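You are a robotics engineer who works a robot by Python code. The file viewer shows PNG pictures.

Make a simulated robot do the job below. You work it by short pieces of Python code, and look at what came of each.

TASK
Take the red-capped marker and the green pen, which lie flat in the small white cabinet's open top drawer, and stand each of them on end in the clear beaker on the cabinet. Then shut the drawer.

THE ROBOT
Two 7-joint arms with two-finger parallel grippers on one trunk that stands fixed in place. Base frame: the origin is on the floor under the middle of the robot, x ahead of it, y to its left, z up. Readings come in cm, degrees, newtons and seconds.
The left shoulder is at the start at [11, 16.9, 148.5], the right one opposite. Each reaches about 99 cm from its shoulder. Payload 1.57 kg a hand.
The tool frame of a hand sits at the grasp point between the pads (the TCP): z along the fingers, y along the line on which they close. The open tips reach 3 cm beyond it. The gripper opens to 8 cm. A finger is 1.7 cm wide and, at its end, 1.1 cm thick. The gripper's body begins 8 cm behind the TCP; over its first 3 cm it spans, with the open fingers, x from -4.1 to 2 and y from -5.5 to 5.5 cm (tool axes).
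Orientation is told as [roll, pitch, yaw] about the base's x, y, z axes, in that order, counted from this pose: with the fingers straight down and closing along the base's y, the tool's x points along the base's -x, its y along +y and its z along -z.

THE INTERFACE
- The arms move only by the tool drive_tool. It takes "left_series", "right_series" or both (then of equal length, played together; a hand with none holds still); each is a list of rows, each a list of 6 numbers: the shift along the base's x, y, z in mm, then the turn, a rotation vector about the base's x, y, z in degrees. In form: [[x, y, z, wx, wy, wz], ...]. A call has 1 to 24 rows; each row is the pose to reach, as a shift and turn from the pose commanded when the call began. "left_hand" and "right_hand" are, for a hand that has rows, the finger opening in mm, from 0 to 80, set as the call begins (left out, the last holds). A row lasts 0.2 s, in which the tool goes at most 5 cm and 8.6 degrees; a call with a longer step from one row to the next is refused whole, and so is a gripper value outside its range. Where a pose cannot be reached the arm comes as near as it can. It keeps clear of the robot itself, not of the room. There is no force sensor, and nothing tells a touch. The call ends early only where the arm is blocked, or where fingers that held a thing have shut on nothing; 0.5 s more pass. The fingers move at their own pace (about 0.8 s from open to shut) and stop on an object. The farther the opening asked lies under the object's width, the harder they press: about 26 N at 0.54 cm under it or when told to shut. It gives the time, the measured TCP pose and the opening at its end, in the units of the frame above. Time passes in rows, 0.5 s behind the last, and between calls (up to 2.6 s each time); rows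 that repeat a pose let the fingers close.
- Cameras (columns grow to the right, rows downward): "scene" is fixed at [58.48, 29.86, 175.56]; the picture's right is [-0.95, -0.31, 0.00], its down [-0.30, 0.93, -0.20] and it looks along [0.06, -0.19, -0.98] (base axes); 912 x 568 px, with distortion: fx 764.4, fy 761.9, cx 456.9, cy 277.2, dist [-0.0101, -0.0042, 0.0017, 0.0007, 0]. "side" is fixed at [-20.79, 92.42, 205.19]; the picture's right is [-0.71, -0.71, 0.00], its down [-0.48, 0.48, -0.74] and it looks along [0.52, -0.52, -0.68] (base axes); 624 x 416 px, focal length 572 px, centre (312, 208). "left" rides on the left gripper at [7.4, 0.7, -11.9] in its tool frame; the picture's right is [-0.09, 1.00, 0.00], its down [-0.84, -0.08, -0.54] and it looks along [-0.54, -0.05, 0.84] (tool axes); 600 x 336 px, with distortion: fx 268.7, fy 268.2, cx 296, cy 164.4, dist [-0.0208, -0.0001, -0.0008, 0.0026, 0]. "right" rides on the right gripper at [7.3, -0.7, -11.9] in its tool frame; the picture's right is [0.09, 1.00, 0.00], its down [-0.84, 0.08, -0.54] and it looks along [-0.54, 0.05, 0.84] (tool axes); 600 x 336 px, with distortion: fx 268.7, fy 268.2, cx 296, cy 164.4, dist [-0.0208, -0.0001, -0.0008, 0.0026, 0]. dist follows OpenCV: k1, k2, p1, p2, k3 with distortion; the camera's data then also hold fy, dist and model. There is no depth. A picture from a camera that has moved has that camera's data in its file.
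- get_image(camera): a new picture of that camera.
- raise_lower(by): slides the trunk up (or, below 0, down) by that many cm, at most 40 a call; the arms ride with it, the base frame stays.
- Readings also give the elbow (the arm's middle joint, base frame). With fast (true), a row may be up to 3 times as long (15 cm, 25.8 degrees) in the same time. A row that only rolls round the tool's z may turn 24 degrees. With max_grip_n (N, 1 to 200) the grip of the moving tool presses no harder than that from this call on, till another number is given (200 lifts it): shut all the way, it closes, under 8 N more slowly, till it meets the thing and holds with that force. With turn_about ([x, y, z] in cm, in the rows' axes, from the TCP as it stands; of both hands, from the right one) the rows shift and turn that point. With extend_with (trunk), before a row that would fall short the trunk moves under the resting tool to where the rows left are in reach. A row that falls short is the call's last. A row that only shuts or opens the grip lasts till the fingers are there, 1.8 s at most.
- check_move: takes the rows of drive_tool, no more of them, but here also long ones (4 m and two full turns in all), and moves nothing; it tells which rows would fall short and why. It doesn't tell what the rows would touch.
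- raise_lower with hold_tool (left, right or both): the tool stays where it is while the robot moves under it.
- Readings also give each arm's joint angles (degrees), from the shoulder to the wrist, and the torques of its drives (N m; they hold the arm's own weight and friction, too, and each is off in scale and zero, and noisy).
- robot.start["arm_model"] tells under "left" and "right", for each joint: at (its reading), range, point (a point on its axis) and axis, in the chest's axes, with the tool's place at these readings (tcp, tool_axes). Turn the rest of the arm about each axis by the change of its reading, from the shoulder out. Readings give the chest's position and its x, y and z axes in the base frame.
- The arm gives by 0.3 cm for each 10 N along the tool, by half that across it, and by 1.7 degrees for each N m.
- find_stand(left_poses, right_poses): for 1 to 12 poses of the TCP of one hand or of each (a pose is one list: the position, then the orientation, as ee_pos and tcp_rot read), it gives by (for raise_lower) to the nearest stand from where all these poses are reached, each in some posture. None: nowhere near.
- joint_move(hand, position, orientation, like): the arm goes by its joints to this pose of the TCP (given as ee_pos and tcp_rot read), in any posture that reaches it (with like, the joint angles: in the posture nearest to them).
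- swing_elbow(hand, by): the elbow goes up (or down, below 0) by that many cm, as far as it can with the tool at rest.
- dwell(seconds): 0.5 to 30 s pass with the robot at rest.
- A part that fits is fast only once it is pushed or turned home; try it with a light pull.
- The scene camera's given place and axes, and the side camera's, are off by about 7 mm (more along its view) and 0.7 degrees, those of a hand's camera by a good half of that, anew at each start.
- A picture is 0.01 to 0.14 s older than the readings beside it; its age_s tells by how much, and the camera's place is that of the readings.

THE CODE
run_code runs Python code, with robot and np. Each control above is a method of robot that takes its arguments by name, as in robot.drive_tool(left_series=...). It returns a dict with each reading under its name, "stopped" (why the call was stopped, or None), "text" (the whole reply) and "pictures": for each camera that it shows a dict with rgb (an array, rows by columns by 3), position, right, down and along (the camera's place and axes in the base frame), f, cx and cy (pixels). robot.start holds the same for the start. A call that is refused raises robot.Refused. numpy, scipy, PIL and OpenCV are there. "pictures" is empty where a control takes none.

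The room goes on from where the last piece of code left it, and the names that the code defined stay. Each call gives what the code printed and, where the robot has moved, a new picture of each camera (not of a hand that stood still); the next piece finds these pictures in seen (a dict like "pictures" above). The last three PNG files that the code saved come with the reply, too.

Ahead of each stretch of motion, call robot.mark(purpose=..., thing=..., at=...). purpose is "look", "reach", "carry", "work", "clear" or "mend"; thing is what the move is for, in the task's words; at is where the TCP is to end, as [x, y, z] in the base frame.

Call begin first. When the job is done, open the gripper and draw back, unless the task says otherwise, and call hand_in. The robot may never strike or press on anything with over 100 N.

Request:
begin()

```text
The code runs in /workdir/runs/start0.
time: 0.0
left_ee_pos: [60.07, 38.44, 122.2]
left_tcp_rot: [-0.1, 0.1, 0.0]
left_gripper_width: 8.01
left_joint angles: [75.4, 36.9, -31.8, 5.3, 21.2, -39.6, -2.7]
left_joint torques: [0.01, 9.24, 4.01, 3.01, 0.02, -0.05, 0.05]
left_elbow: [40.47, 37.49, 144.09]
right_ee_pos: [67.8, -23.27, 114.26]
right_tcp_rot: [0.0, 0.1, 0.0]
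right_gripper_width: 7.99
right_joint angles: [48.4, 33.0, -27.7, 3.6, 7.8, -36.3, 9.2]
right_joint torques: [-0.06, 11.36, 1.5, 3.5, 0.03, -0.04, 0.06]
right_elbow: [47.92, -26.22, 138.48]
trunk travel left (down, up): [-79.9, 9.1]
chest position: [0.42, 0.04, 139.91]
chest axes: [[1.0, 0.0002, -0.0032], [-0.0002, 1.0, -0.0004], [0.0032, 0.0004, 1.0]]
at 0 s; pictures: scene, right, left, side
```

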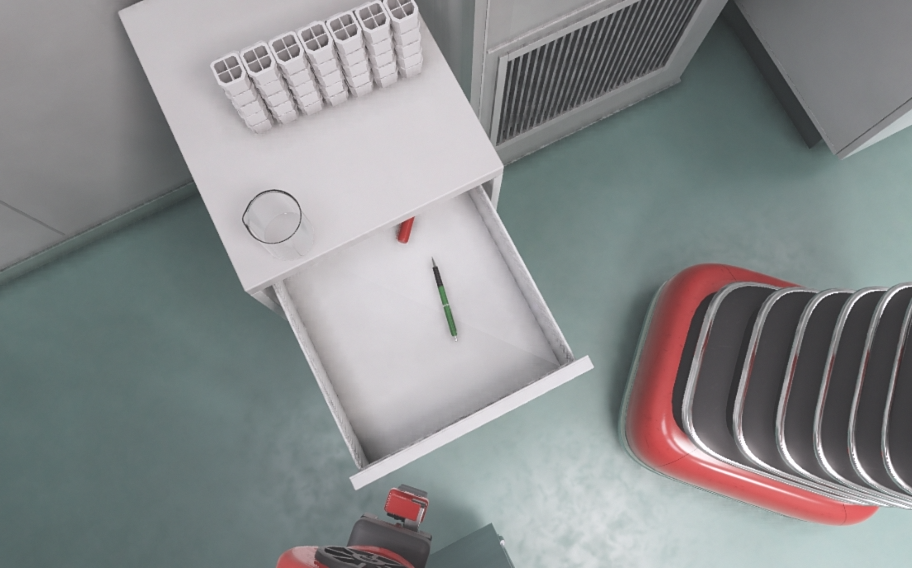

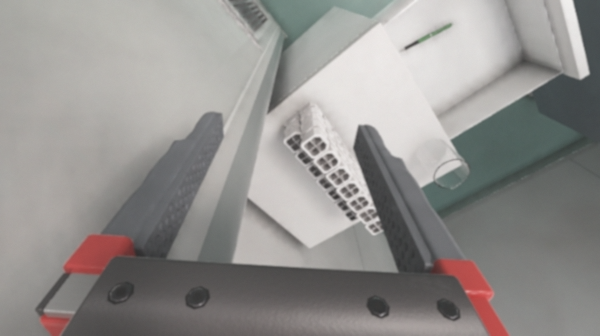

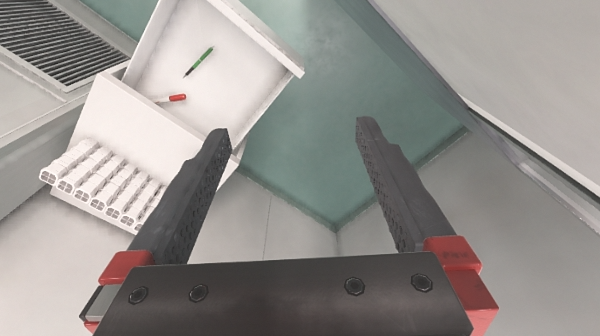

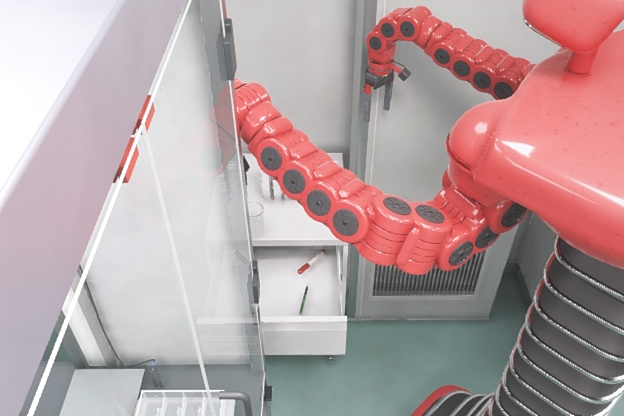

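```python
import numpy as np, cv2, json
from PIL import Image
S=robot.start
print(S.keys())
for k,v in S['pictures'].items():
    print(k,{a:(b if a!='rgb' else b.shape) for a,b in v.items()})
print(json.dumps(S['arm_model'],default=lambda o:np.array(o).tolist()))
P0=S['pictures']
def crop(pic,box,scale,name):
    im=Image.fromarray(pic['rgb'] if isinstance(pic,dict) else pic).crop(box)
    im=im.resize((im.width*scale,im.height*scale),Image.BICUBIC); im.save(name)
crop(P0['scene'],(200,130,620,510),3,'a.png')
crop(P0['side'],(180,130,380,370),5,'b.png')
crop(P0['left'],(30,0,330,250),4,'c.png')
```

```text
dict_keys(['stopped', 'text', 'time', 'left_ee_pos', 'left_tcp_rot', 'left_gripper_width', 'left_joint angles', 'left_joint torques', 'left_elbow', 'right_ee_pos', 'right_tcp_rot', 'right_gripper_width', 'right_joint angles', 'right_joint torques', 'right_elbow', 'trunk travel left (down, up)', 'chest position', 'chest axes', 'pictures', 'arm_model'])
scene {'position': array([ 58.48,  29.86, 175.56]), 'right': array([-0.9506, -0.3104,  0.    ]), 'down': array([-0.3043,  0.9319, -0.1973]), 'along': array([ 0.0612, -0.1875, -0.9803]), 'f': 764.4, 'cx': 456.9, 'cy': 277.2, 'fy': 761.9, 'dist': array([-0.0101, -0.0042,  0.0017,  0.0007,  0.    ]), 'model': 'radial', 'age_s': 0.043, 'rgb': (568, 912, 3)}
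right {'position': array([ 60.4 , -23.98, 126.12]), 'right': array([-8.96e-02,  9.96e-01,  9.00e-04]), 'down': array([0.8374, 0.0748, 0.5414]), 'along': array([ 0.5392,  0.0492, -0.8407]), 'f': 268.7, 'cx': 296.0, 'cy': 164.4, 'fy': 268.2, 'dist': array([-0.0208, -0.0001, -0.0008,  0.0026,  0.    ]), 'model': 'radial', 'age_s': 0.026, 'rgb': (336, 600, 3)}
left {'position': array([ 52.55,  39.05, 134.15]), 'right': array([9.250e-02, 9.957e-01, 4.000e-04]), 'down': array([ 0.8373, -0.0781,  0.5411]), 'along': array([ 0.5388, -0.0497, -0.8409]), 'f': 268.7, 'cx': 296.0, 'cy': 164.4, 'fy': 268.2, 'dist': array([-0.0208, -0.0001, -0.0008,  0.0026,  0.    ]), 'model': 'radial', 'age_s': 0.035, 'rgb': (336, 600, 3)}
side {'position': array([-20.79,  92.42, 205.19]), 'right': array([-0.709 , -0.7052,  0.    ]), 'down': array([-0.4769,  0.4795, -0.7367]), 'along': array([ 0.5195, -0.5223, -0.6762]), 'f': 571.5, 'cx': 312.0, 'cy': 208.0, 'age_s': 0.025, 'rgb': (416, 624, 3)}
{"left": {"at": [75.42, 36.89, -31.82, 5.27, 21.19, -39.58, -2.72], "range": [[-141.0, 141.0], [-24.0, 37.0], [-36.0, 36.0], [-17.0, 37.0], [-164.0, 164.0], [-39.0, 39.0], [-172.0, 172.0]], "point": [[10.53, 16.88, 8.6], [12.84, 25.58, -6.11], [18.27, 34.46, -2.33], [40.02, 37.38, 4.25], [45.05, 37.62, 7.04], [59.16, 38.29, 4.22], [59.19, 38.29, -1.78]], "axis": [[-0.0032, -0.0004, 1.0], [2.9033, -0.7554, 0.0089], [-0.1836, -0.6837, 1.8705], [0.8786, -3.6922, -1.2633], [-0.8733, -0.0417, -0.4854], [0.1428, -2.9966, 0.0004], [-0.0054, -0.0001, 1.0]], "slides": [false, false, false, false, false, false, false], "tcp": [59.28, 38.3, -17.28], "tool_axes": [[-1.0, -0.0001, -0.0054], [-0.0001, 1.0, 0.0001], [0.0054, 0.0001, -1.0]]}, "right": {"at": [48.44, 32.97, -27.66, 3.55, 7.77, -36.35, 9.22], "range": [[-141.0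, 141.0], [-24.0, 37.0], [-36.0, 36.0], [-17.0, 37.0], [-164.0, 164.0], [-39.0, 39.0], [-172.0, 172.0]], "point": [[10.53, -17.0, 8.58], [16.15, -23.27, -7.08], [25.26, -29.52, -5.37], [47.63, -26.42, -1.18], [53.0, -25.56, 0.73], [66.91, -23.32, -3.77], [66.94, -23.32, -9.77]], "axis": [[0.0032, 0.0004, -1.0], [-2.2447, -1.9903, -0.0079], [0.2117, -0.2309, -1.9753], [0.4517, -3.9417, 0.5092], [0.9317, 0.1495, 0.3309], [0.4757, -2.9621, -0.001], [0.0049, 0.0011, -1.0]], "slides": [false, false, false, false, false, false, false], "tcp": [67.01, -23.3, -25.27], "tool_axes": [[-1.0, 0.0017, -0.0049], [0.0017, 1.0, 0.0011], [0.0049, 0.0011, -1.0]]}}
at 0 s; pictures: a.png, b.png, c.png
```

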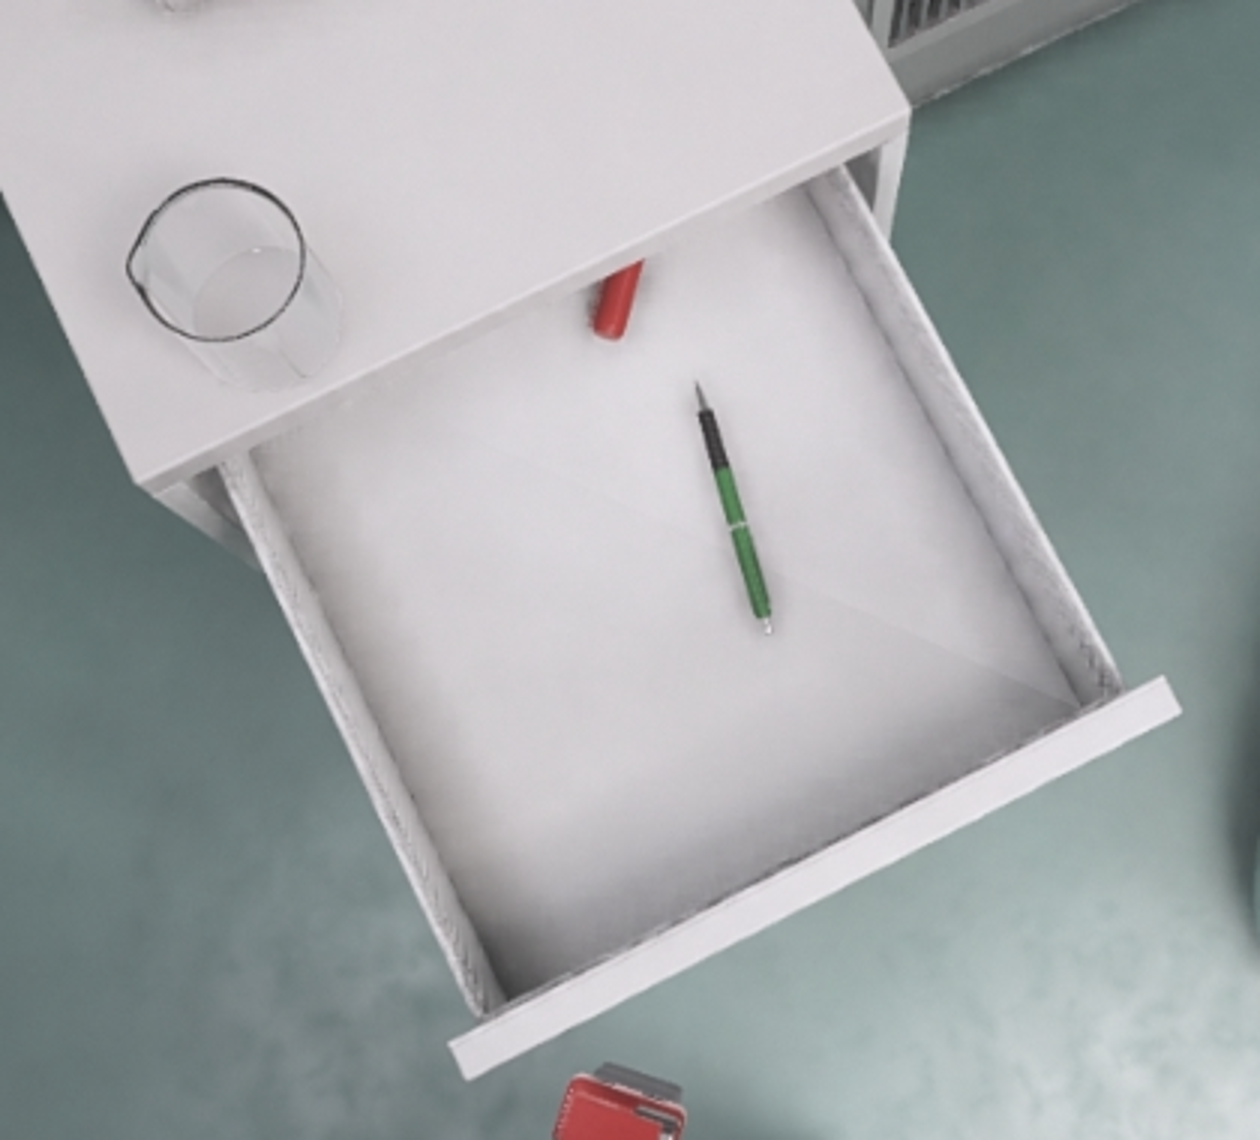

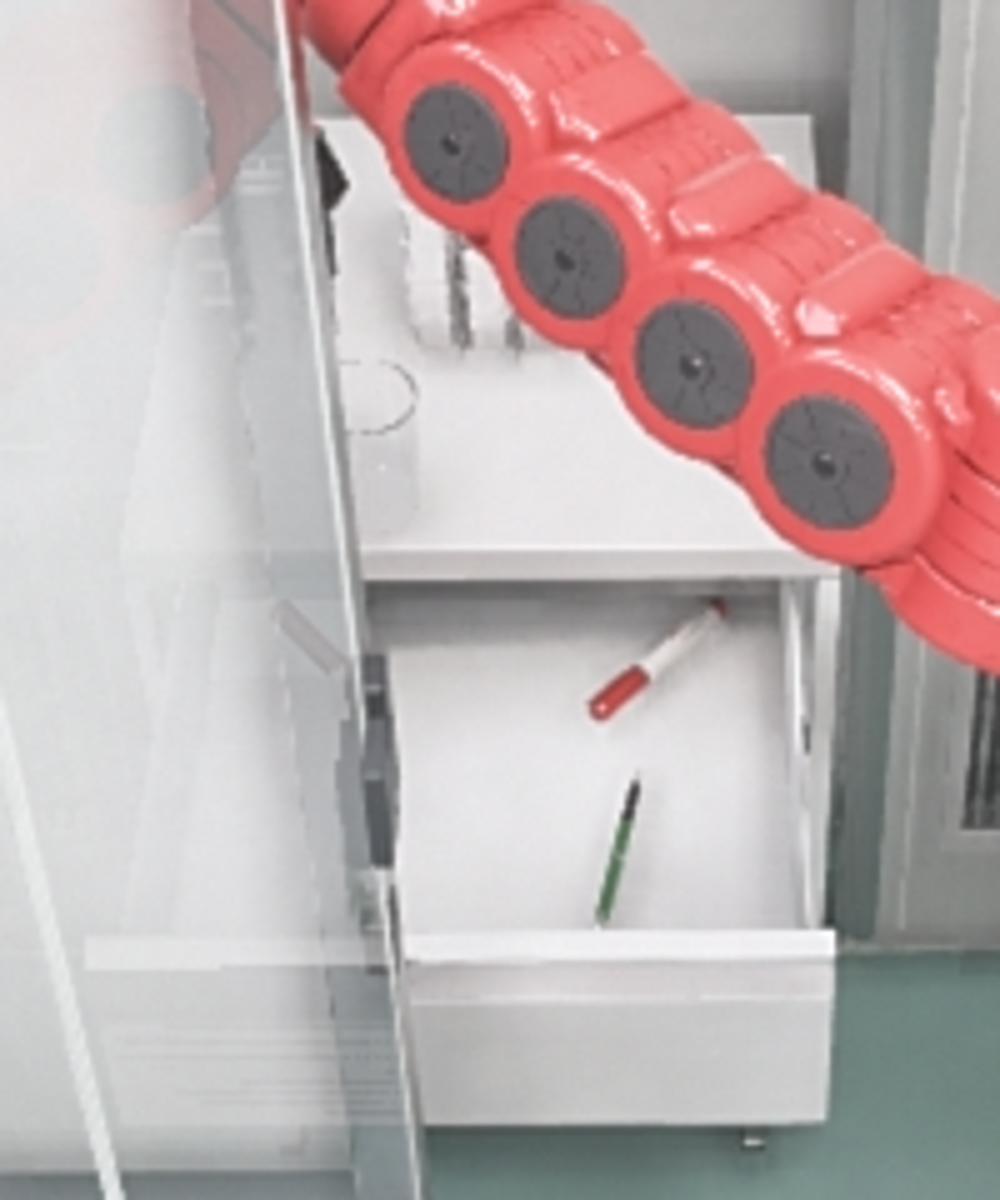

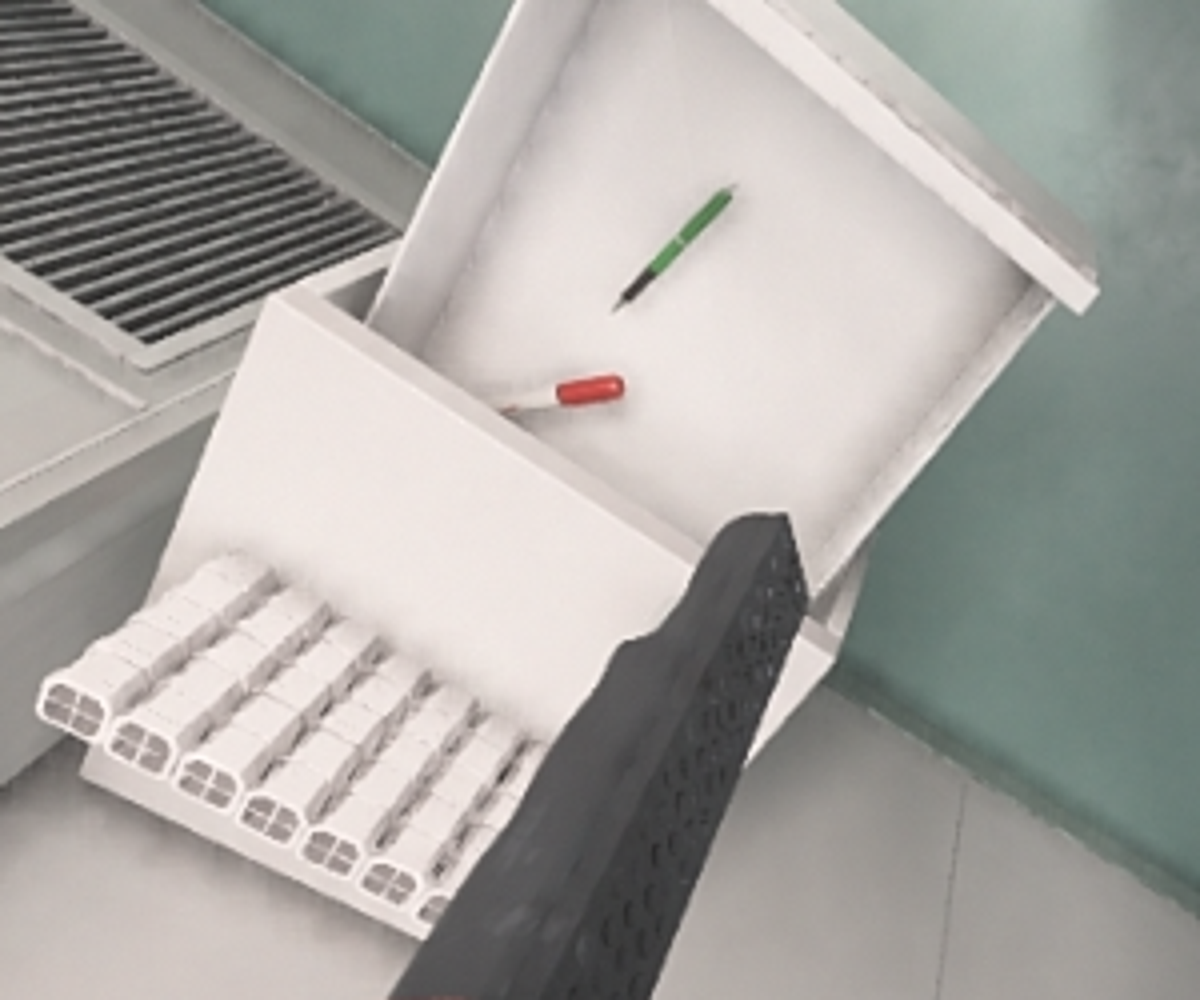

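```python
def K_of(p):
    return np.array([[p['f'],0,p['cx']],[0,p.get('fy',p['f']),p['cy']],[0,0,1.]])
def R_of(p):
    R=np.array([p['right'],p['down'],p['along']],float).T
    u,s,vt=np.linalg.svd(R); return u@vt
def ray(p,uv):
    d=np.array(p.get('dist',np.zeros(5)),float)
    n=cv2.undistortPoints(np.array([[uv]],float),K_of(p),d)[0,0]
    v=R_of(p)@np.array([n[0],n[1],1.]); return np.array(p['position'],float),v/np.linalg.norm(v)
def proj(p,X):
    X=np.atleast_2d(np.array(X,float))
    Xc=(X-p['position'])@R_of(p)
    uv,_=cv2.projectPoints(Xc,np.zeros(3),np.zeros(3),K_of(p),np.array(p.get('dist',np.zeros(5)),float))
    return uv[:,0]
def tri(obs):
    A=np.zeros((3,3));b=np.zeros(3);rs=[]
    for p,uv in obs:
        o,v=ray(p,uv);M=np.eye(3)-np.outer(v,v);A+=M;b+=M@o;rs.append((o,M))
    X=np.linalg.solve(A,b)
    return X.round(2),[round(float(np.linalg.norm(M@(X-o))),2) for o,M in rs]
def onz(p,uv,z):
    o,v=ray(p,uv);return o+v*(z-o[2])/v[2]
sc=lambda x,y:(P0['scene'],(200+(x+.5)/3-.5,130+(y+.5)/3-.5))
sd=lambda x,y:(P0['side'],(180+(x+.5)/5-.5,130+(y+.5)/5-.5))
lf=lambda x,y:(P0['left'],(30+(x+.5)/4-.5,(y+.5)/4-.5))
print('pen tip',tri([sc(697,380),sd(639,769),lf(613,311)]))
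print('pen green end',tri([sc(764,617),sd(603,920),lf(729,191)]))
print('cap end',tri([sc(607,336),sd(594,714),lf(623,386)]))
print('cap start',tri([sd(643,671),lf(558,394)]))
print('top front corner R',tri([sc(910,107),lf(272,294)]))
print('top front corner L',tri([sc(137,483),lf(836,660)]))
print('drawer front R outer',tri([sc(1183,711),sd(835,960)]))
print('drawer front R inner',tri([sc(1164,675),sd(835,931)]))
print('drawer front L outer',tri([sc(468,1081),lf(1099,291)]))
print('drawer front L inner',tri([sc(447,1043),lf(1081,314)]))
crop(P0['right'],(230,0,600,270),4,'a.png')
crop(P0['scene'],(100,0,520,320),3,'b.png')
crop(P0['side'],(0,0,624,416),2,'c.png')
```

```text
pen tip (array([70.62,  3.64, 52.98]), [0.85, 0.62, 0.26])
pen green end (array([63.02, 14.8 , 53.66]), [1.05, 0.83, 0.37])
cap end (array([75.99,  2.92, 53.76]), [0.91, 0.76, 0.21])
cap start (array([76.28, -3.05, 53.16]), [0.18, 0.18])
top front corner R (array([63.58, -7.55, 72.05]), [0.2, 0.2])
top front corner L (array([91.54, 20.25, 72.03]), [0.84, 0.84])
drawer front R outer (array([42.73, 15.16, 68.93]), [0.59, 0.59])
drawer front R inner (array([44.03, 13.81, 69.16]), [0.64, 0.64])
drawer front L outer (array([67.98, 40.26, 73.96]), [0.92, 0.92])
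drawer front L inner (array([69.5 , 39.17, 72.67]), [0.94, 0.94])
at 0 s; pictures: a.png, b.png, c.png
```

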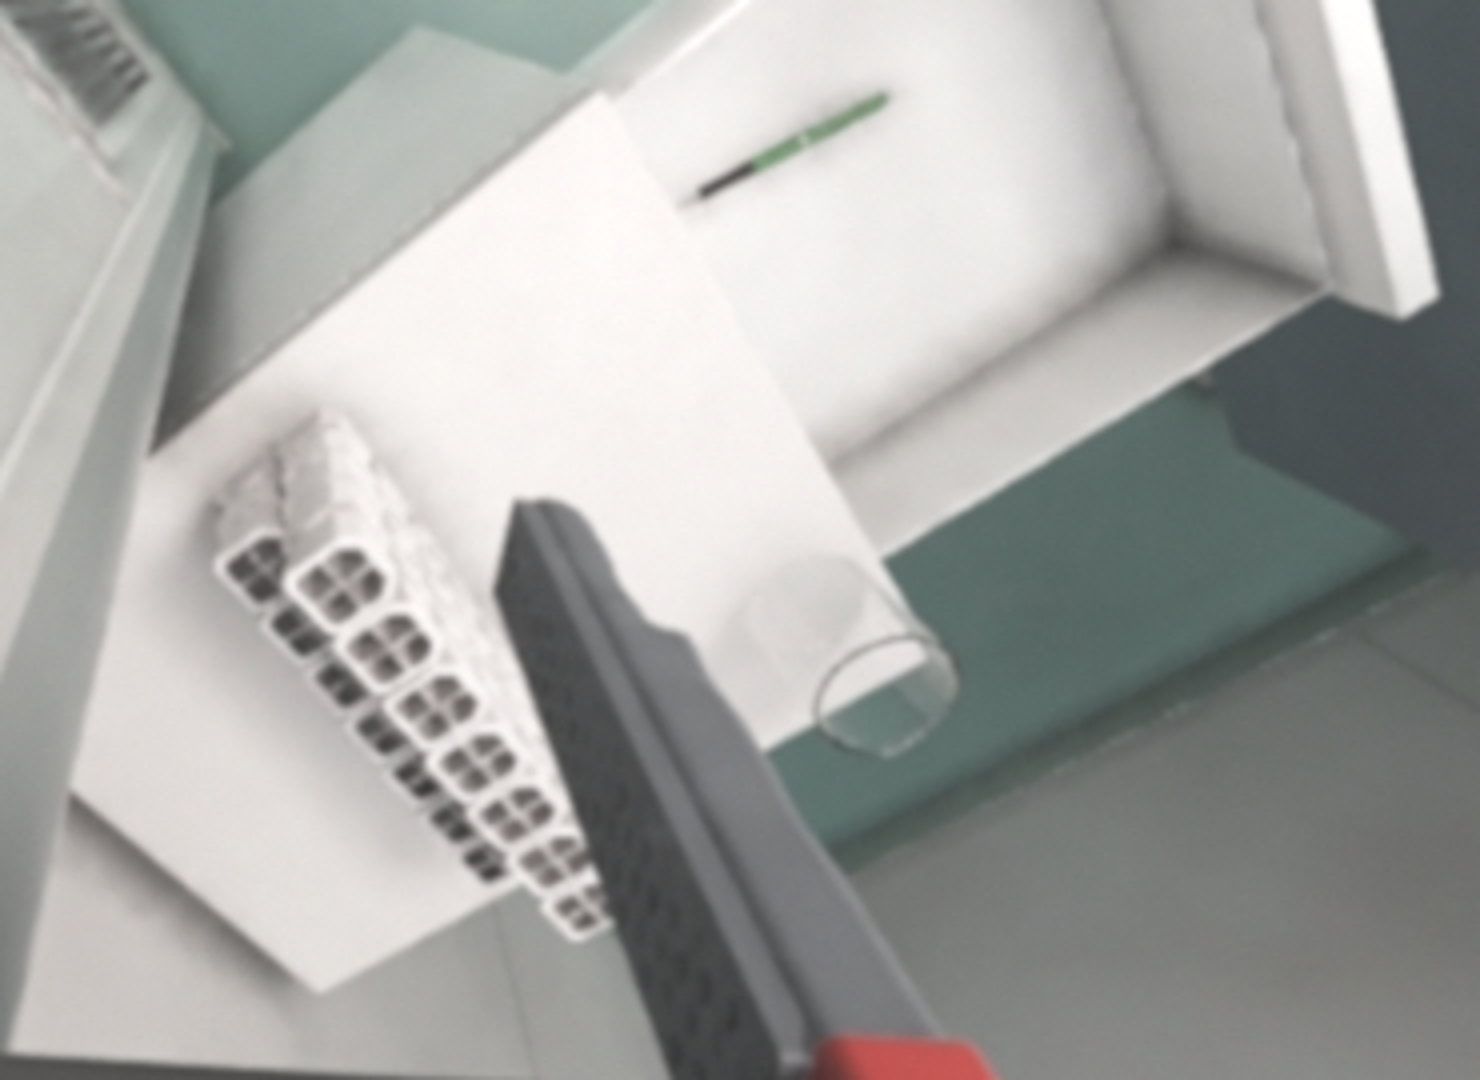

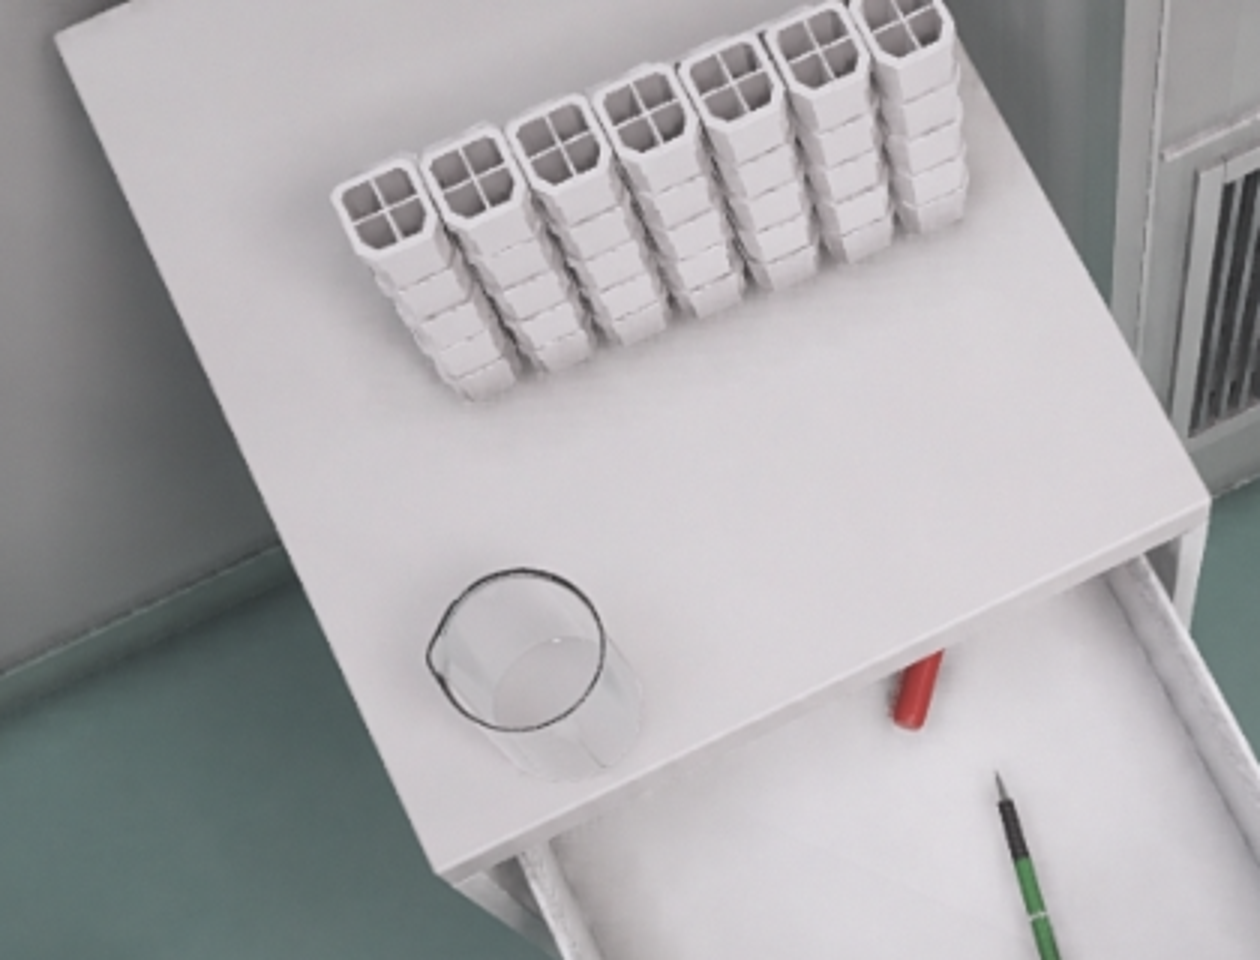

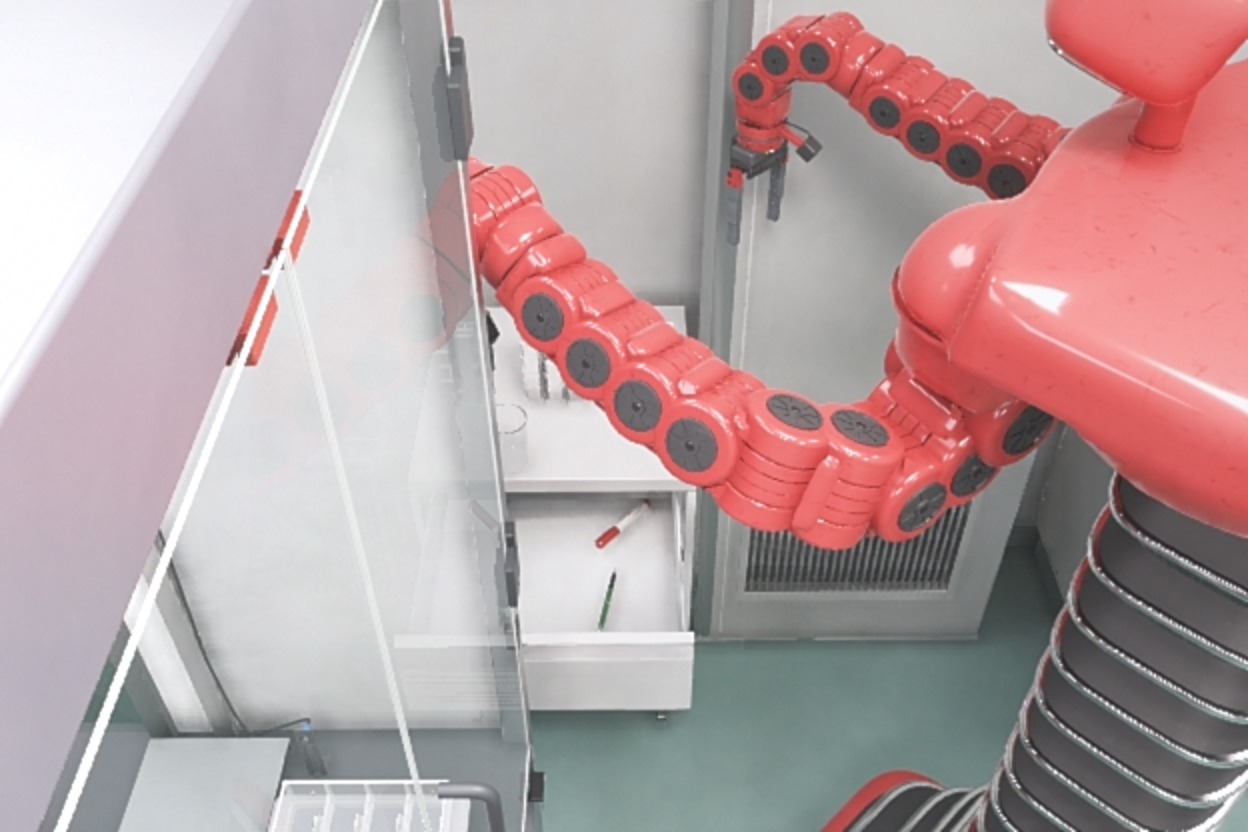

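```python
from scipy.optimize import least_squares
from scipy.spatial.transform import Rotation as Rot
rt=lambda x,y:(P0['right'],(230+(x+.5)/4-.5,(y+.5)/4-.5))
s2=lambda x,y:(P0['scene'],(100+(x+.5)/3-.5,(y+.5)/3-.5))
OBS={
 'pen_tip':[sc(697,380),sd(639,769),lf(613,311)],
 'pen_blk0':[sc(705,410),sd(636,784),lf(624,301),rt(699,194)],
 'pen_blk1':[sc(721,467),lf(652,270),rt(753,166)],
 'pen_ring':[sc(738,526),lf(681,241),rt(806,139)],
 'pen_gend':[sc(764,617),sd(603,920),lf(729,191),rt(889,96)],
 'cap_end':[sc(607,336),sd(594,714),lf(623,386)],
 'cap_start':[sd(643,671),lf(558,394)],
 'topFR':[sc(910,107),lf(272,294),rt(598,91)],
 'topFL':[sc(137,483),lf(836,660)],
 'topBL':[s2(55,38),rt(319,993)],
 'topBR':[lf(80,776),sd(811,116)],
 'dRo':[sc(1183,711),sd(835,960)],
 'dRi':[sc(1164,675),sd(835,931)],
 'dLo':[sc(468,1081),lf(1099,291),rt(1439,294),sd(85,968)],
 'dLi':[sc(447,1043),lf(1081,314),rt(1402,319),sd(87,937)],
 'beaker':[s2(523,650),rt(888,695)],
 'stackL':[s2(382,208),rt(580,908)],
 'stack2':[s2(472,177),rt(555,864),lf(392,884)],
 'stack3':[s2(558,145),rt(517,818),lf(332,852)],
 'stack4':[s2(645,114),rt(478,765),lf(272,818)],
 'stack5':[s2(730,84),rt(438,710),lf(208,782)],
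 'stack6':[s2(817,50),rt(390,648),lf(141,746)],
 'stack7':[s2(902,18),rt(340,585),lf(74,708)],
}
def adj(p,x):
    q=dict(p);R=Rot.from_rotvec(np.radians(x[3:])).as_matrix()@R_of(p)
    q['position']=np.array(p['position'])+x[:3];q['right'],q['down'],q['along']=R.T;return q
names=['scene','side','left','right']
def nm(p):
    return [n for n in names if P0[n] is p][0]
keys=list(OBS)
X0=np.array([tri(OBS[k])[0] for k in keys])
sig={'scene':(.5,.45),'side':(.5,.45),'left':(.28,.3),'right':(.28,.3)}
def res(x):
    C={n:adj(P0[n],x[6*i:6*i+6]) for i,n in enumerate(names)}
    X=dict(zip(keys,x[24:].reshape(-1,3)));r=[]
    for i,n in enumerate(names):
        r+=list(x[6*i:6*i+3]/sig[n][0])+list(x[6*i+3:6*i+6]/sig[n][1])
    for k in keys:
        for p,uv in OBS[k]:
            r+=list((proj(C[nm(p)],X[k])[0]-uv)/0.6)
    for grp in (['topFR','topFL','topBL','topBR'],['dRo','dRi','dLo','dLi'],['pen_tip','pen_blk0','pen_blk1','pen_ring','pen_gend']):
        z=np.array([X[k][2] for k in grp]);r+=list((z-z.mean())/0.07)
    return np.array(r)
sol=least_squares(res,np.r_[np.zeros(24),X0.ravel()],loss='soft_l1')
print(sol.cost,sol.x[:24].reshape(4,6).round(2))
CORR={n:sol.x[6*i:6*i+6] for i,n in enumerate(names)}
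C0={n:adj(P0[n],CORR[n]) for n in names}
PT=dict(zip(keys,sol.x[24:].reshape(-1,3)))
for k in keys: print(k,PT[k].round(2),[ (proj(C0[nm(p)],PT[k])[0]-uv).round(1).tolist() for p,uv in OBS[k]])
```

```text
98.65555025655685 [[ 0.21 -0.46 -1.27 -0.46  0.1  -0.24]
 [-0.29 -0.08 -0.35  0.04 -0.31  0.03]
 [ 0.01  0.34  1.35  0.08  0.09  0.06]
 [ 0.01 -0.09 -0.04  0.14 -0.07 -0.09]]
pen_tip [70.81  3.22 53.26] [[0.1, 0.5], [0.0, -0.6], [-0.5, 0.4]]
pen_blk0 [69.93  4.55 53.27] [[0.0, -0.3], [-0.3, -0.0], [0.1, -0.4], [0.2, 0.1]]
pen_blk1 [68.07  7.33 53.28] [[0.3, 0.1], [0.2, 0.0], [-0.2, 0.3]]
pen_ring [66.23 10.11 53.29] [[0.1, -0.0], [0.4, -0.1], [-0.2, 0.2]]
pen_gend [63.37 14.33 53.28] [[0.4, -0.1], [-0.9, 0.2], [-0.0, 0.4], [-0.0, -0.1]]
cap_end [76.27  2.38 53.56] [[-0.1, 0.0], [-0.3, 0.1], [-0.5, -0.2]]
cap_start [76.34 -2.61 54.06] [[-0.1, 0.1], [-0.1, 0.0]]
topFR [63.64 -8.58 71.58] [[-0.3, 0.1], [-0.4, 0.0], [-0.0, -0.2]]
topFL [91.82 19.55 71.58] [[-0.1, -0.0], [-0.1, -0.4]]
topBL [125.17 -14.11  71.58] [[-0.0, -0.0], [0.0, -0.1]]
topBR [ 96.95 -41.7   71.58] [[0.1, -0.4], [-0.1, -0.8]]
dRo [43.11 14.42 68.16] [[-0.1, -0.1], [0.1, 0.6]]
dRi [44.39 13.07 68.16] [[-0.1, -0.2], [-0.1, 1.2]]
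dLo [69.04 40.16 68.12] [[-0.2, -0.1], [0.5, -0.4], [0.2, 0.2], [24.6, -0.8]]
dLi [70.47 38.89 68.15] [[-0.1, -0.0], [0.4, 0.3], [0.1, -0.0], [24.6, 0.1]]
beaker [88.68 10.4  81.32] [[0.0, 0.0], [-0.0, 0.0]]
stackL [99.11 -4.45 87.12] [[-0.1, -0.1], [0.1, -0.2]]
stack2 [95.88 -6.67 87.56] [[-0.1, 0.3], [-0.1, 0.1], [-0.4, 0.0]]
stack3 [93.01 -9.14 87.58] [[-0.0, -0.1], [0.1, -0.3], [0.0, 0.2]]
stack4 [ 90.09 -11.59  87.52] [[-0.0, -0.0], [0.0, -0.1], [-0.0, 0.1]]
stack5 [ 87.16 -13.96  87.58] [[0.2, -0.1], [0.0, -0.1], [0.3, 0.4]]
stack6 [ 84.23 -16.55  87.54] [[0.2, 0.0], [-0.1, 0.2], [0.2, 0.1]]
stack7 [ 81.37 -19.05  87.5 ] [[0.0, 0.1], [-0.1, 0.1], [-0.1, 0.1]]
at 0 s; pictures: none, as the robot has not moved
```

```python
OBS['dLo']=OBS['dLo'][:3];OBS['dLi']=OBS['dLi'][:3]
sol=least_squares(res,sol.x,loss='linear')
print(sol.cost,sol.x[:24].reshape(4,6).round(2))
CORR={n:sol.x[6*i:6*i+6] for i,n in enumerate(names)}
C0={n:adj(P0[n],CORR[n]) for n in names}
PT=dict(zip(keys,sol.x[24:].reshape(-1,3)))
for k in keys: print(k,PT[k].round(2))
np.set_printoptions(precision=2,suppress=True)
print('door floor',onz(C0['scene'],(503,165),0),onz(C0['scene'],(680,82),0),onz(C0['side'],(350,319),0),onz(C0['side'],(488,319),0))
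print('back wall',onz(C0['scene'],(0,287),0),onz(C0['scene'],(195,195),0))
print('left cam floor',[onz(C0['left'],uv,0) for uv in [(240,172),(336,232),(470,133)]])
for z in (0,10,70,90): print('hood corner',z,onz(C0['scene'],(492,523),z),onz(C0['scene'],(432,556),z),onz(C0['scene'],(513,566),z))
print('marker far end',onz(C0['side'],sd(722,604)[1],53.7))
crop(P0['left'],(0,0,600,336),2,'a.png')
crop(P0['scene'],(260,440,560,568),4,'b.png')
crop(P0['right'],(0,0,600,336),2,'c.png')
```

```text
21.896702951810415 [[ 0.19 -0.7  -1.78 -0.52  0.09 -0.13]
 [-0.22  0.2   0.05 -0.05 -0.3  -0.01]
 [-0.02  0.28  0.73 -0.25 -0.04  0.09]
 [ 0.03 -0.12 -0.18  0.21 -0.09 -0.01]]
pen_tip [70.79  3.09 53.7 ]
pen_blk0 [69.91  4.41 53.71]
pen_blk1 [68.04  7.16 53.72]
pen_ring [66.21  9.91 53.72]
pen_gend [63.37 14.12 53.71]
cap_end [76.18  2.31 54.12]
cap_start [76.21 -2.55 54.78]
topFR [63.67 -8.63 71.77]
topFL [91.61 19.34 71.77]
topBL [124.83 -14.05  71.77]
topBR [ 97.02 -41.86  71.77]
dRo [43.26 14.2  68.54]
dRi [44.55 12.85 68.56]
dLo [68.93 39.69 68.53]
dLi [70.33 38.46 68.53]
beaker [88.5  10.27 81.48]
stackL [98.92 -4.48 87.21]
stack2 [95.71 -6.69 87.62]
stack3 [92.87 -9.16 87.64]
stack4 [ 89.97 -11.6   87.58]
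stack5 [ 87.06 -13.96  87.63]
stack6 [ 84.16 -16.54  87.59]
stack7 [ 81.32 -19.03  87.55]
door floor [ 67.17 -35.4    0.  ] [ 32.13 -69.65   0.  ] [ 75.46 -27.17   0.  ] [ 32.39 -69.78  -0.  ]
back wall [169.45  29.19   0.  ] [134.62  -5.58  -0.  ]
left cam floor [array([141.6 ,  -3.68,   0.  ]), array([198.96,  54.06,   0.  ]), array([126.99, 129.12,   0.  ])]
hood corner 0 [45.04 44.05  0.  ] [55.31 54.56  0.  ] [38.08 51.14  0.  ]
hood corner 10 [45.82 43.19 10.  ] [55.5 53.1 10. ] [39.26 49.88 10.  ]
hood corner 70 [50.53 38.05 70.  ] [56.66 44.33 70.  ] [46.37 42.29 70.  ]
hood corner 90 [52.1  36.34 90.  ] [57.05 41.41 90.  ] [48.74 39.76 90.  ]
marker far end [ 77.45 -11.92  53.7 ]
at 0 s; pictures: a.png, b.png, c.png
```

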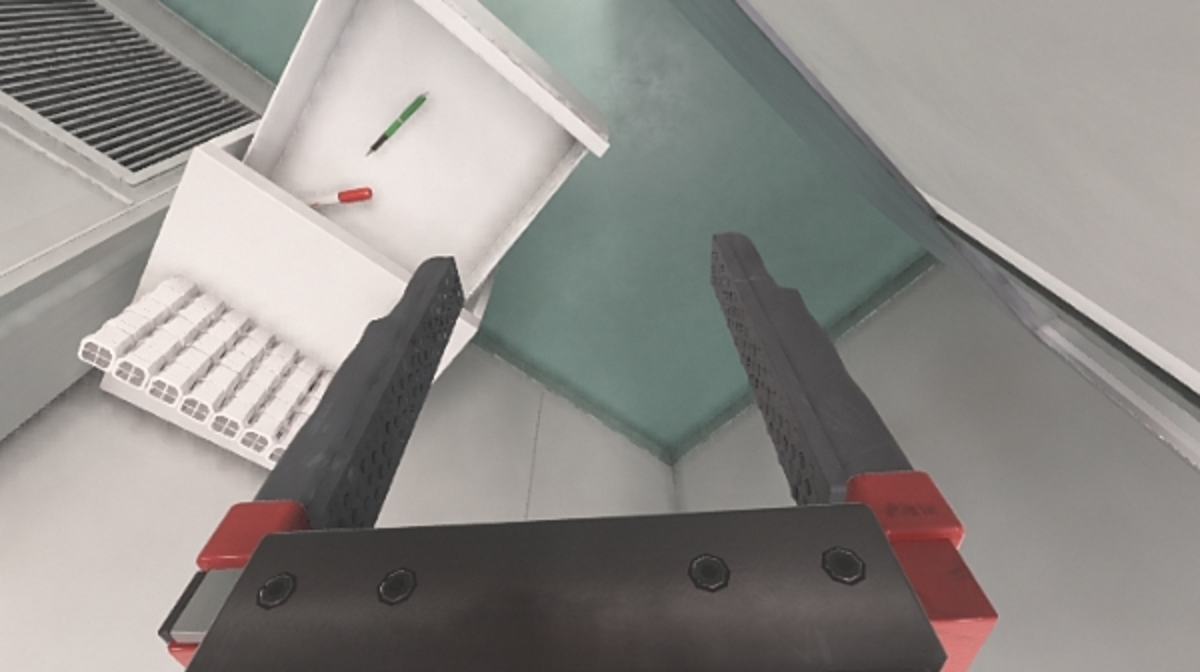

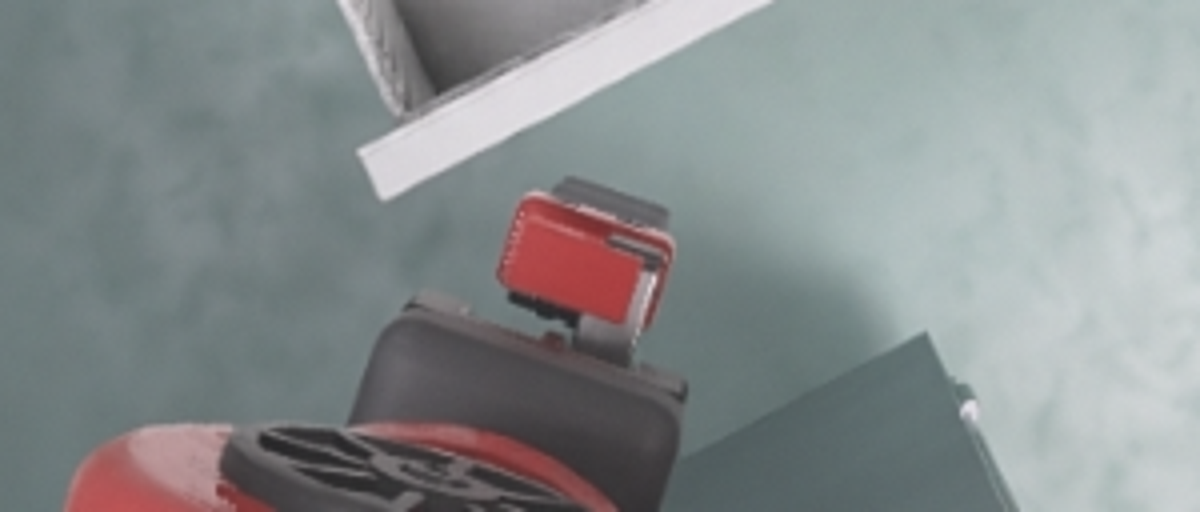

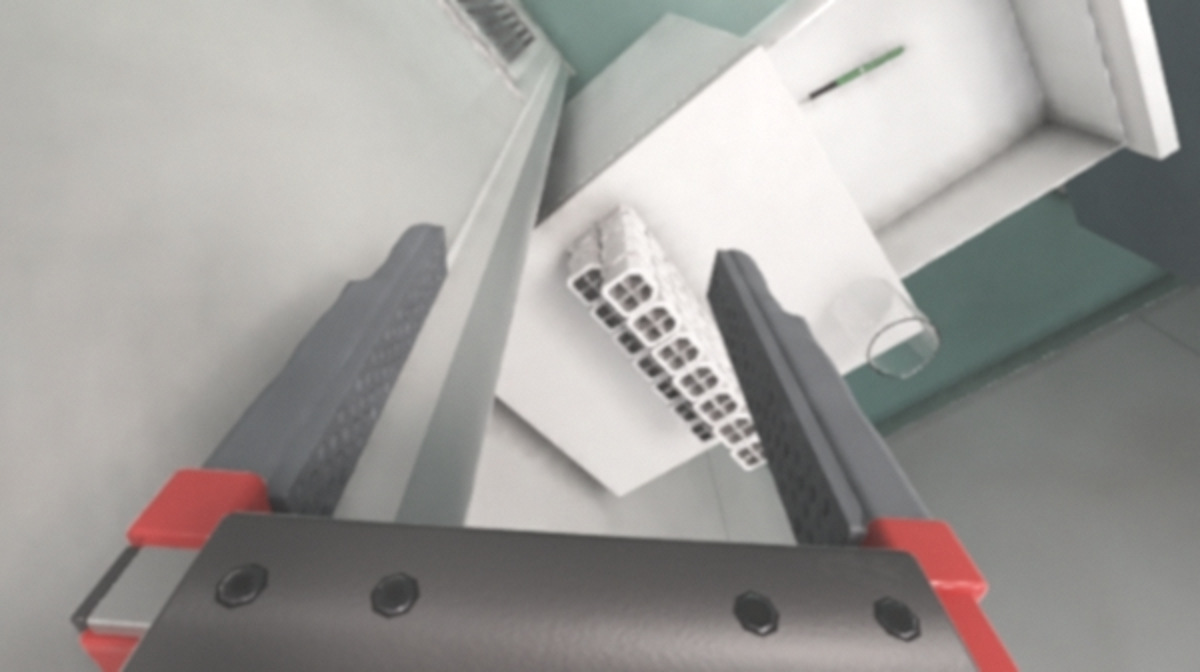

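```python
AM=S['arm_model']
def rv(ax,deg): return Rot.from_rotvec(np.array(ax,float)*np.radians(deg)).as_matrix()
def _r(i,a):
    c,s=np.cos(a),np.sin(a)
    return np.array([[1,0,0],[0,c,-s],[0,s,c]]) if i==0 else np.array([[c,0,s],[0,1,0],[-s,0,c]]) if i==1 else np.array([[c,-s,0],[s,c,0],[0,0,1]])
# local frame: chain runs along -z
def fk(q,L,side,full=False):
    sg=SG[side];q=np.radians(q)*sg
    p=np.array(AM[side]['point'][0],float);R=_r(1,-0.0032)@_r(2,q[0]);pts=[p.copy()];key=[p.copy()];axs=[R[:,2]*sg[0]]
    def adv(l):
        nonlocal p
        p=p-R[:,2]*l;pts.append(p.copy())
    for j,(n,axi,l0,l) in zip((1,2,3,4,5,6),((3,1,L[0],L[1]),(2,0,L[2],L[3]),(4,1,L[4],L[5]),(1,2,L[6],0),(3,1,L[7],L[8]),(1,2,L[9],0))):
        for k in range(n):
            adv(l0 if k==0 else l);R=R@_r(axi,q[j])
        key.append(p.copy());axs.append(R[:,axi]*sg[j]*n)
    adv(L[10]);Rt=R@np.diag([-1,1,-1.])
    return (p,Rt,np.array(pts),np.array(key),np.array(axs)) if full else (p,Rt)
import itertools
L0=np.array([8.5,5.76,5.76,5.76,5.76,5.76,5.76,5,5,6,15.5])
SG={}
for side in ('left','right'):
    best=None
    for s in itertools.product((1,-1),repeat=7):
        SG[side]=np.array(s);o=fk(AM[side]['at'],L0,side,True)
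        e=np.abs(o[4]-AM[side]['axis']).sum()
        if best is None or e<best[0]: best=(e,s,o[1])
    SG[side]=np.array(best[1]);print(side,best)
def rr(L):
    r=[]
    for side in ('left','right'):
        o=fk(AM[side]['at'],L,side,True);r+=list((o[3]-AM[side]['point']).ravel())+list(o[0]-AM[side]['tcp'])
    return np.r_[r,(L-L0)*0.003]
s=least_squares(rr,L0);LL=s.x;print(LL,np.abs(s.fun).max())
print(fk(AM['left']['at'],LL,'left',True)[2])
O=PT['topFR'].copy();U=np.array([1,1,0])/2**.5;N=np.array([-1,1,0])/2**.5
def cab(p):
    p=np.array(p,float);d=p-O;return np.stack([d@U,d@N,p[...,2]],-1)
def uncab(a,b,z): 
    p=O+a*U+b*N;p[2]=z;return p
for k in PT: print(k,cab(PT[k]))
X,e=tri([(C0['scene'],(502,542.5)),(C0['right'],rt(1205,378)[1])]);print('hood foot',X,e,cab(X))
for uv in [(220,0),(240,180),(268,410)]:
    o,v=ray(C0['side'],uv); 
    print([cab(o+v*((b-cab(o)[1])/(v@N))) for b in (46,50)])
X,e=tri([(C0['scene'],sc(480,1017)[1]),(C0['right'],rt(1330,290)[1])]);print('drawer side top',X,e,cab(X))
X,e=tri([(C0['left'],lf(1030,275)[1]),(C0['right'],rt(1175,235)[1])]);print('drawer floor corner?',cab(onz(C0['right'],rt(1175,235)[1],53.1)))
```

```text
left (np.float64(0.004850230891179136), (1, -1, 1, -1, 1, -1, 1), array([[-1.  , -0.  ,  0.01],
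       [-0.  ,  1.  , -0.  ],
       [-0.01, -0.  , -1.  ]]))
right (np.float64(0.007821867842211625), (-1, -1, -1, -1, -1, -1, -1), array([[-1.,  0.,  0.],
       [ 0.,  1.,  0.],
       [-0.,  0., -1.]]))
[ 8.5   5.76  5.75  5.77  5.75  5.76  5.76  5.46  5.76  6.   15.5 ] 0.015761776579267917
[[ 10.53  16.88   8.6 ]
 [ 10.56  16.88   0.1 ]
 [ 11.44  20.23  -4.5 ]
 [ 12.84  25.58  -6.11]
 [ 14.19  30.78  -4.07]
 [ 18.28  34.45  -2.33]
 [ 23.86  35.47  -1.41]
 [ 29.38  36.3   -0.  ]
 [ 34.79  36.94   1.89]
 [ 40.02  37.38   4.24]
 [ 45.05  37.62   7.04]
 [ 49.82  37.85   9.69]
 [ 55.47  38.12   8.64]
 [ 59.16  38.29   4.22]
 [ 59.2   38.29  -1.78]
 [ 59.28  38.29 -17.28]]
pen_tip [13.32  3.26 53.7 ]
pen_blk0 [13.63  4.82 53.71]
pen_blk1 [14.26  8.08 53.72]
pen_ring [14.91 11.32 53.72]
pen_gend [15.87 16.3  53.71]
cap_end [16.58 -1.11 54.12]
cap_start [13.16 -4.56 54.78]
topFR [ 0.    0.   71.77]
topFL [39.54  0.02 71.77]
topBL [ 39.42 -47.07  71.77]
topBR [  0.09 -47.08  71.77]
dRo [ 1.71 30.58 68.54]
dRi [ 1.67 28.71 68.56]
dLo [37.89 30.46 68.53]
dLi [38.01 28.59 68.53]
beaker [30.92 -4.19 81.48]
stackL [ 27.86 -21.98  87.21]
stack2 [ 24.03 -21.28  87.62]
stack3 [ 20.28 -21.02  87.64]
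stack4 [ 16.5  -20.69  87.58]
stack5 [ 12.77 -20.3   87.63]
stack6 [  8.89 -20.08  87.59]
stack7 [  5.12 -19.83  87.55]
hood foot [61.62 34.41 70.62] [13.99, 13.99] [28.99 31.89 70.62]
[array([ 25.55,  46.  , 170.23]), array([ 24.91,  50.  , 171.87])]
[array([ 25.63,  46.  , 134.85]), array([ 24.98,  50.  , 138.15])]
[array([25.09, 46.  , 46.13]), array([24.47, 50.  , 53.58])]
drawer side top [69.79 37.25 64.77] [0.09, 0.09] [36.77 28.12 64.77]
drawer floor corner? [35.9  27.82 53.1 ]
at 0 s; pictures: none, as the robot has not moved
```

```python
print('hood base edge L',[cab(onz(C0['left'],uv,0)) for uv in [(336,0),(400,66),(466,128)]])
print('hood base edge R',[cab(onz(C0['right'],rt(*uv)[1],0)) for uv in [(1235,450),(1410,540)]])
print('hood base edge S',[cab(onz(C0['scene'],uv,0)) for uv in [(491.5,522.5),(430,553.5)]])
print('worktop edge L',[cab(onz(C0['left'],uv,88)) for uv in [(368,0),(420,58),(464,101)]])
R0=np.diag([-1,1,-1.])
def rpy2R(r): return Rot.from_euler('xyz',r,degrees=True).as_matrix()@R0
def R2rpy(R): return Rot.from_matrix(R@R0.T).as_euler('xyz',degrees=True)
Z=np.array([0,0,1.])
def hd(a): return np.array([np.cos(np.radians(a)),np.sin(np.radians(a)),0])
def toolR(head,tilt,camup=False):
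    t=np.radians(tilt);h=hd(head);z=h*np.sin(t)-Z*np.cos(t);x=-h*np.cos(t)-Z*np.sin(t)
    if camup:x=-x
    return np.array([x,np.cross(z,x),z]).T
CH=np.array(S['chest position']);CA=np.array(S['chest axes']).T
RNG=np.array(AM['left']['range'])
def fkb(q,side,dz,full=False):
    o=fk(q,LL,side,True);c=CH+[0,0,dz]
    return (c+CA@o[0],CA@o[1],c+o[2]@CA.T) 
def ik(p,R,side,dz,q0,w=0.003):
    def f(q):
        a,B,_=fkb(q,side,dz)
        return np.r_[a-p,Rot.from_matrix(B@R.T).as_rotvec()*30,(q-q0)*w*np.array([1,3,2,4,1,3,1])]
    s=least_squares(f,np.clip(q0,RNG[:,0]+.01,RNG[:,1]-.01),bounds=(RNG[:,0],RNG[:,1]))
    return s.x,np.linalg.norm(s.fun[:6])
print(fkb(S['left_joint angles'],'left',0)[0],S['left_ee_pos'])
poses={'marker':(np.array([76.2,2,56.]),toolR(-89,45)),
 'beakerM':(np.array([86.5,10.3,86]),toolR(10,45,True)),
 'pen':(np.array([63.2,14.2,56.]),toolR(-56,40)),
 'push0':(uncab(15,33,66),toolR(-45,20)),'push1':(uncab(15,2,66),toolR(-45,40))}
for k,(p,R) in poses.items():
    print(k,R2rpy(R),robot.find_stand(left_poses=[list(p)+list(R2rpy(R))])['text'],'|',robot.find_stand(right_poses=[list(p)+list(R2rpy(R))])['text'])
print(robot.find_stand(left_poses=[list(p)+list(R2rpy(R)) for p,R in poses.values()]))
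```

```text
hood base edge L [array([40.5 , 50.29,  0.  ]), array([83.52, 50.4 ,  0.  ]), array([137.71,  52.88,   0.  ])]
hood base edge R [array([103.96,  52.91,   0.  ]), array([133.09,  68.09,   0.  ])]
hood base edge S [array([24.12, 50.29,  0.  ]), array([38.93, 49.95,  0.  ])]
worktop edge L [array([34.73, 47.81, 88.  ]), array([47.53, 47.74, 88.  ]), array([59.75, 48.36, 88.  ])]
[ 59.66  38.33 122.5 ] [60.07, 38.44, 122.2]
marker [  0. -45. -89.] by: None | by: None
beakerM [   0.   45. -170.] by: -40.0 | by: None
pen [  0. -40. -56.] by: -40.0 | by: -60.0
push0 [ -0. -20. -45.] by: -20.0 | by: -50.0
push1 [  0. -40. -45.] by: -40.0 | by: -60.0
{'stopped': None, 'text': 'by: None', 'by': None, 'pictures': {}}
at 0 s; pictures: scene, side
```

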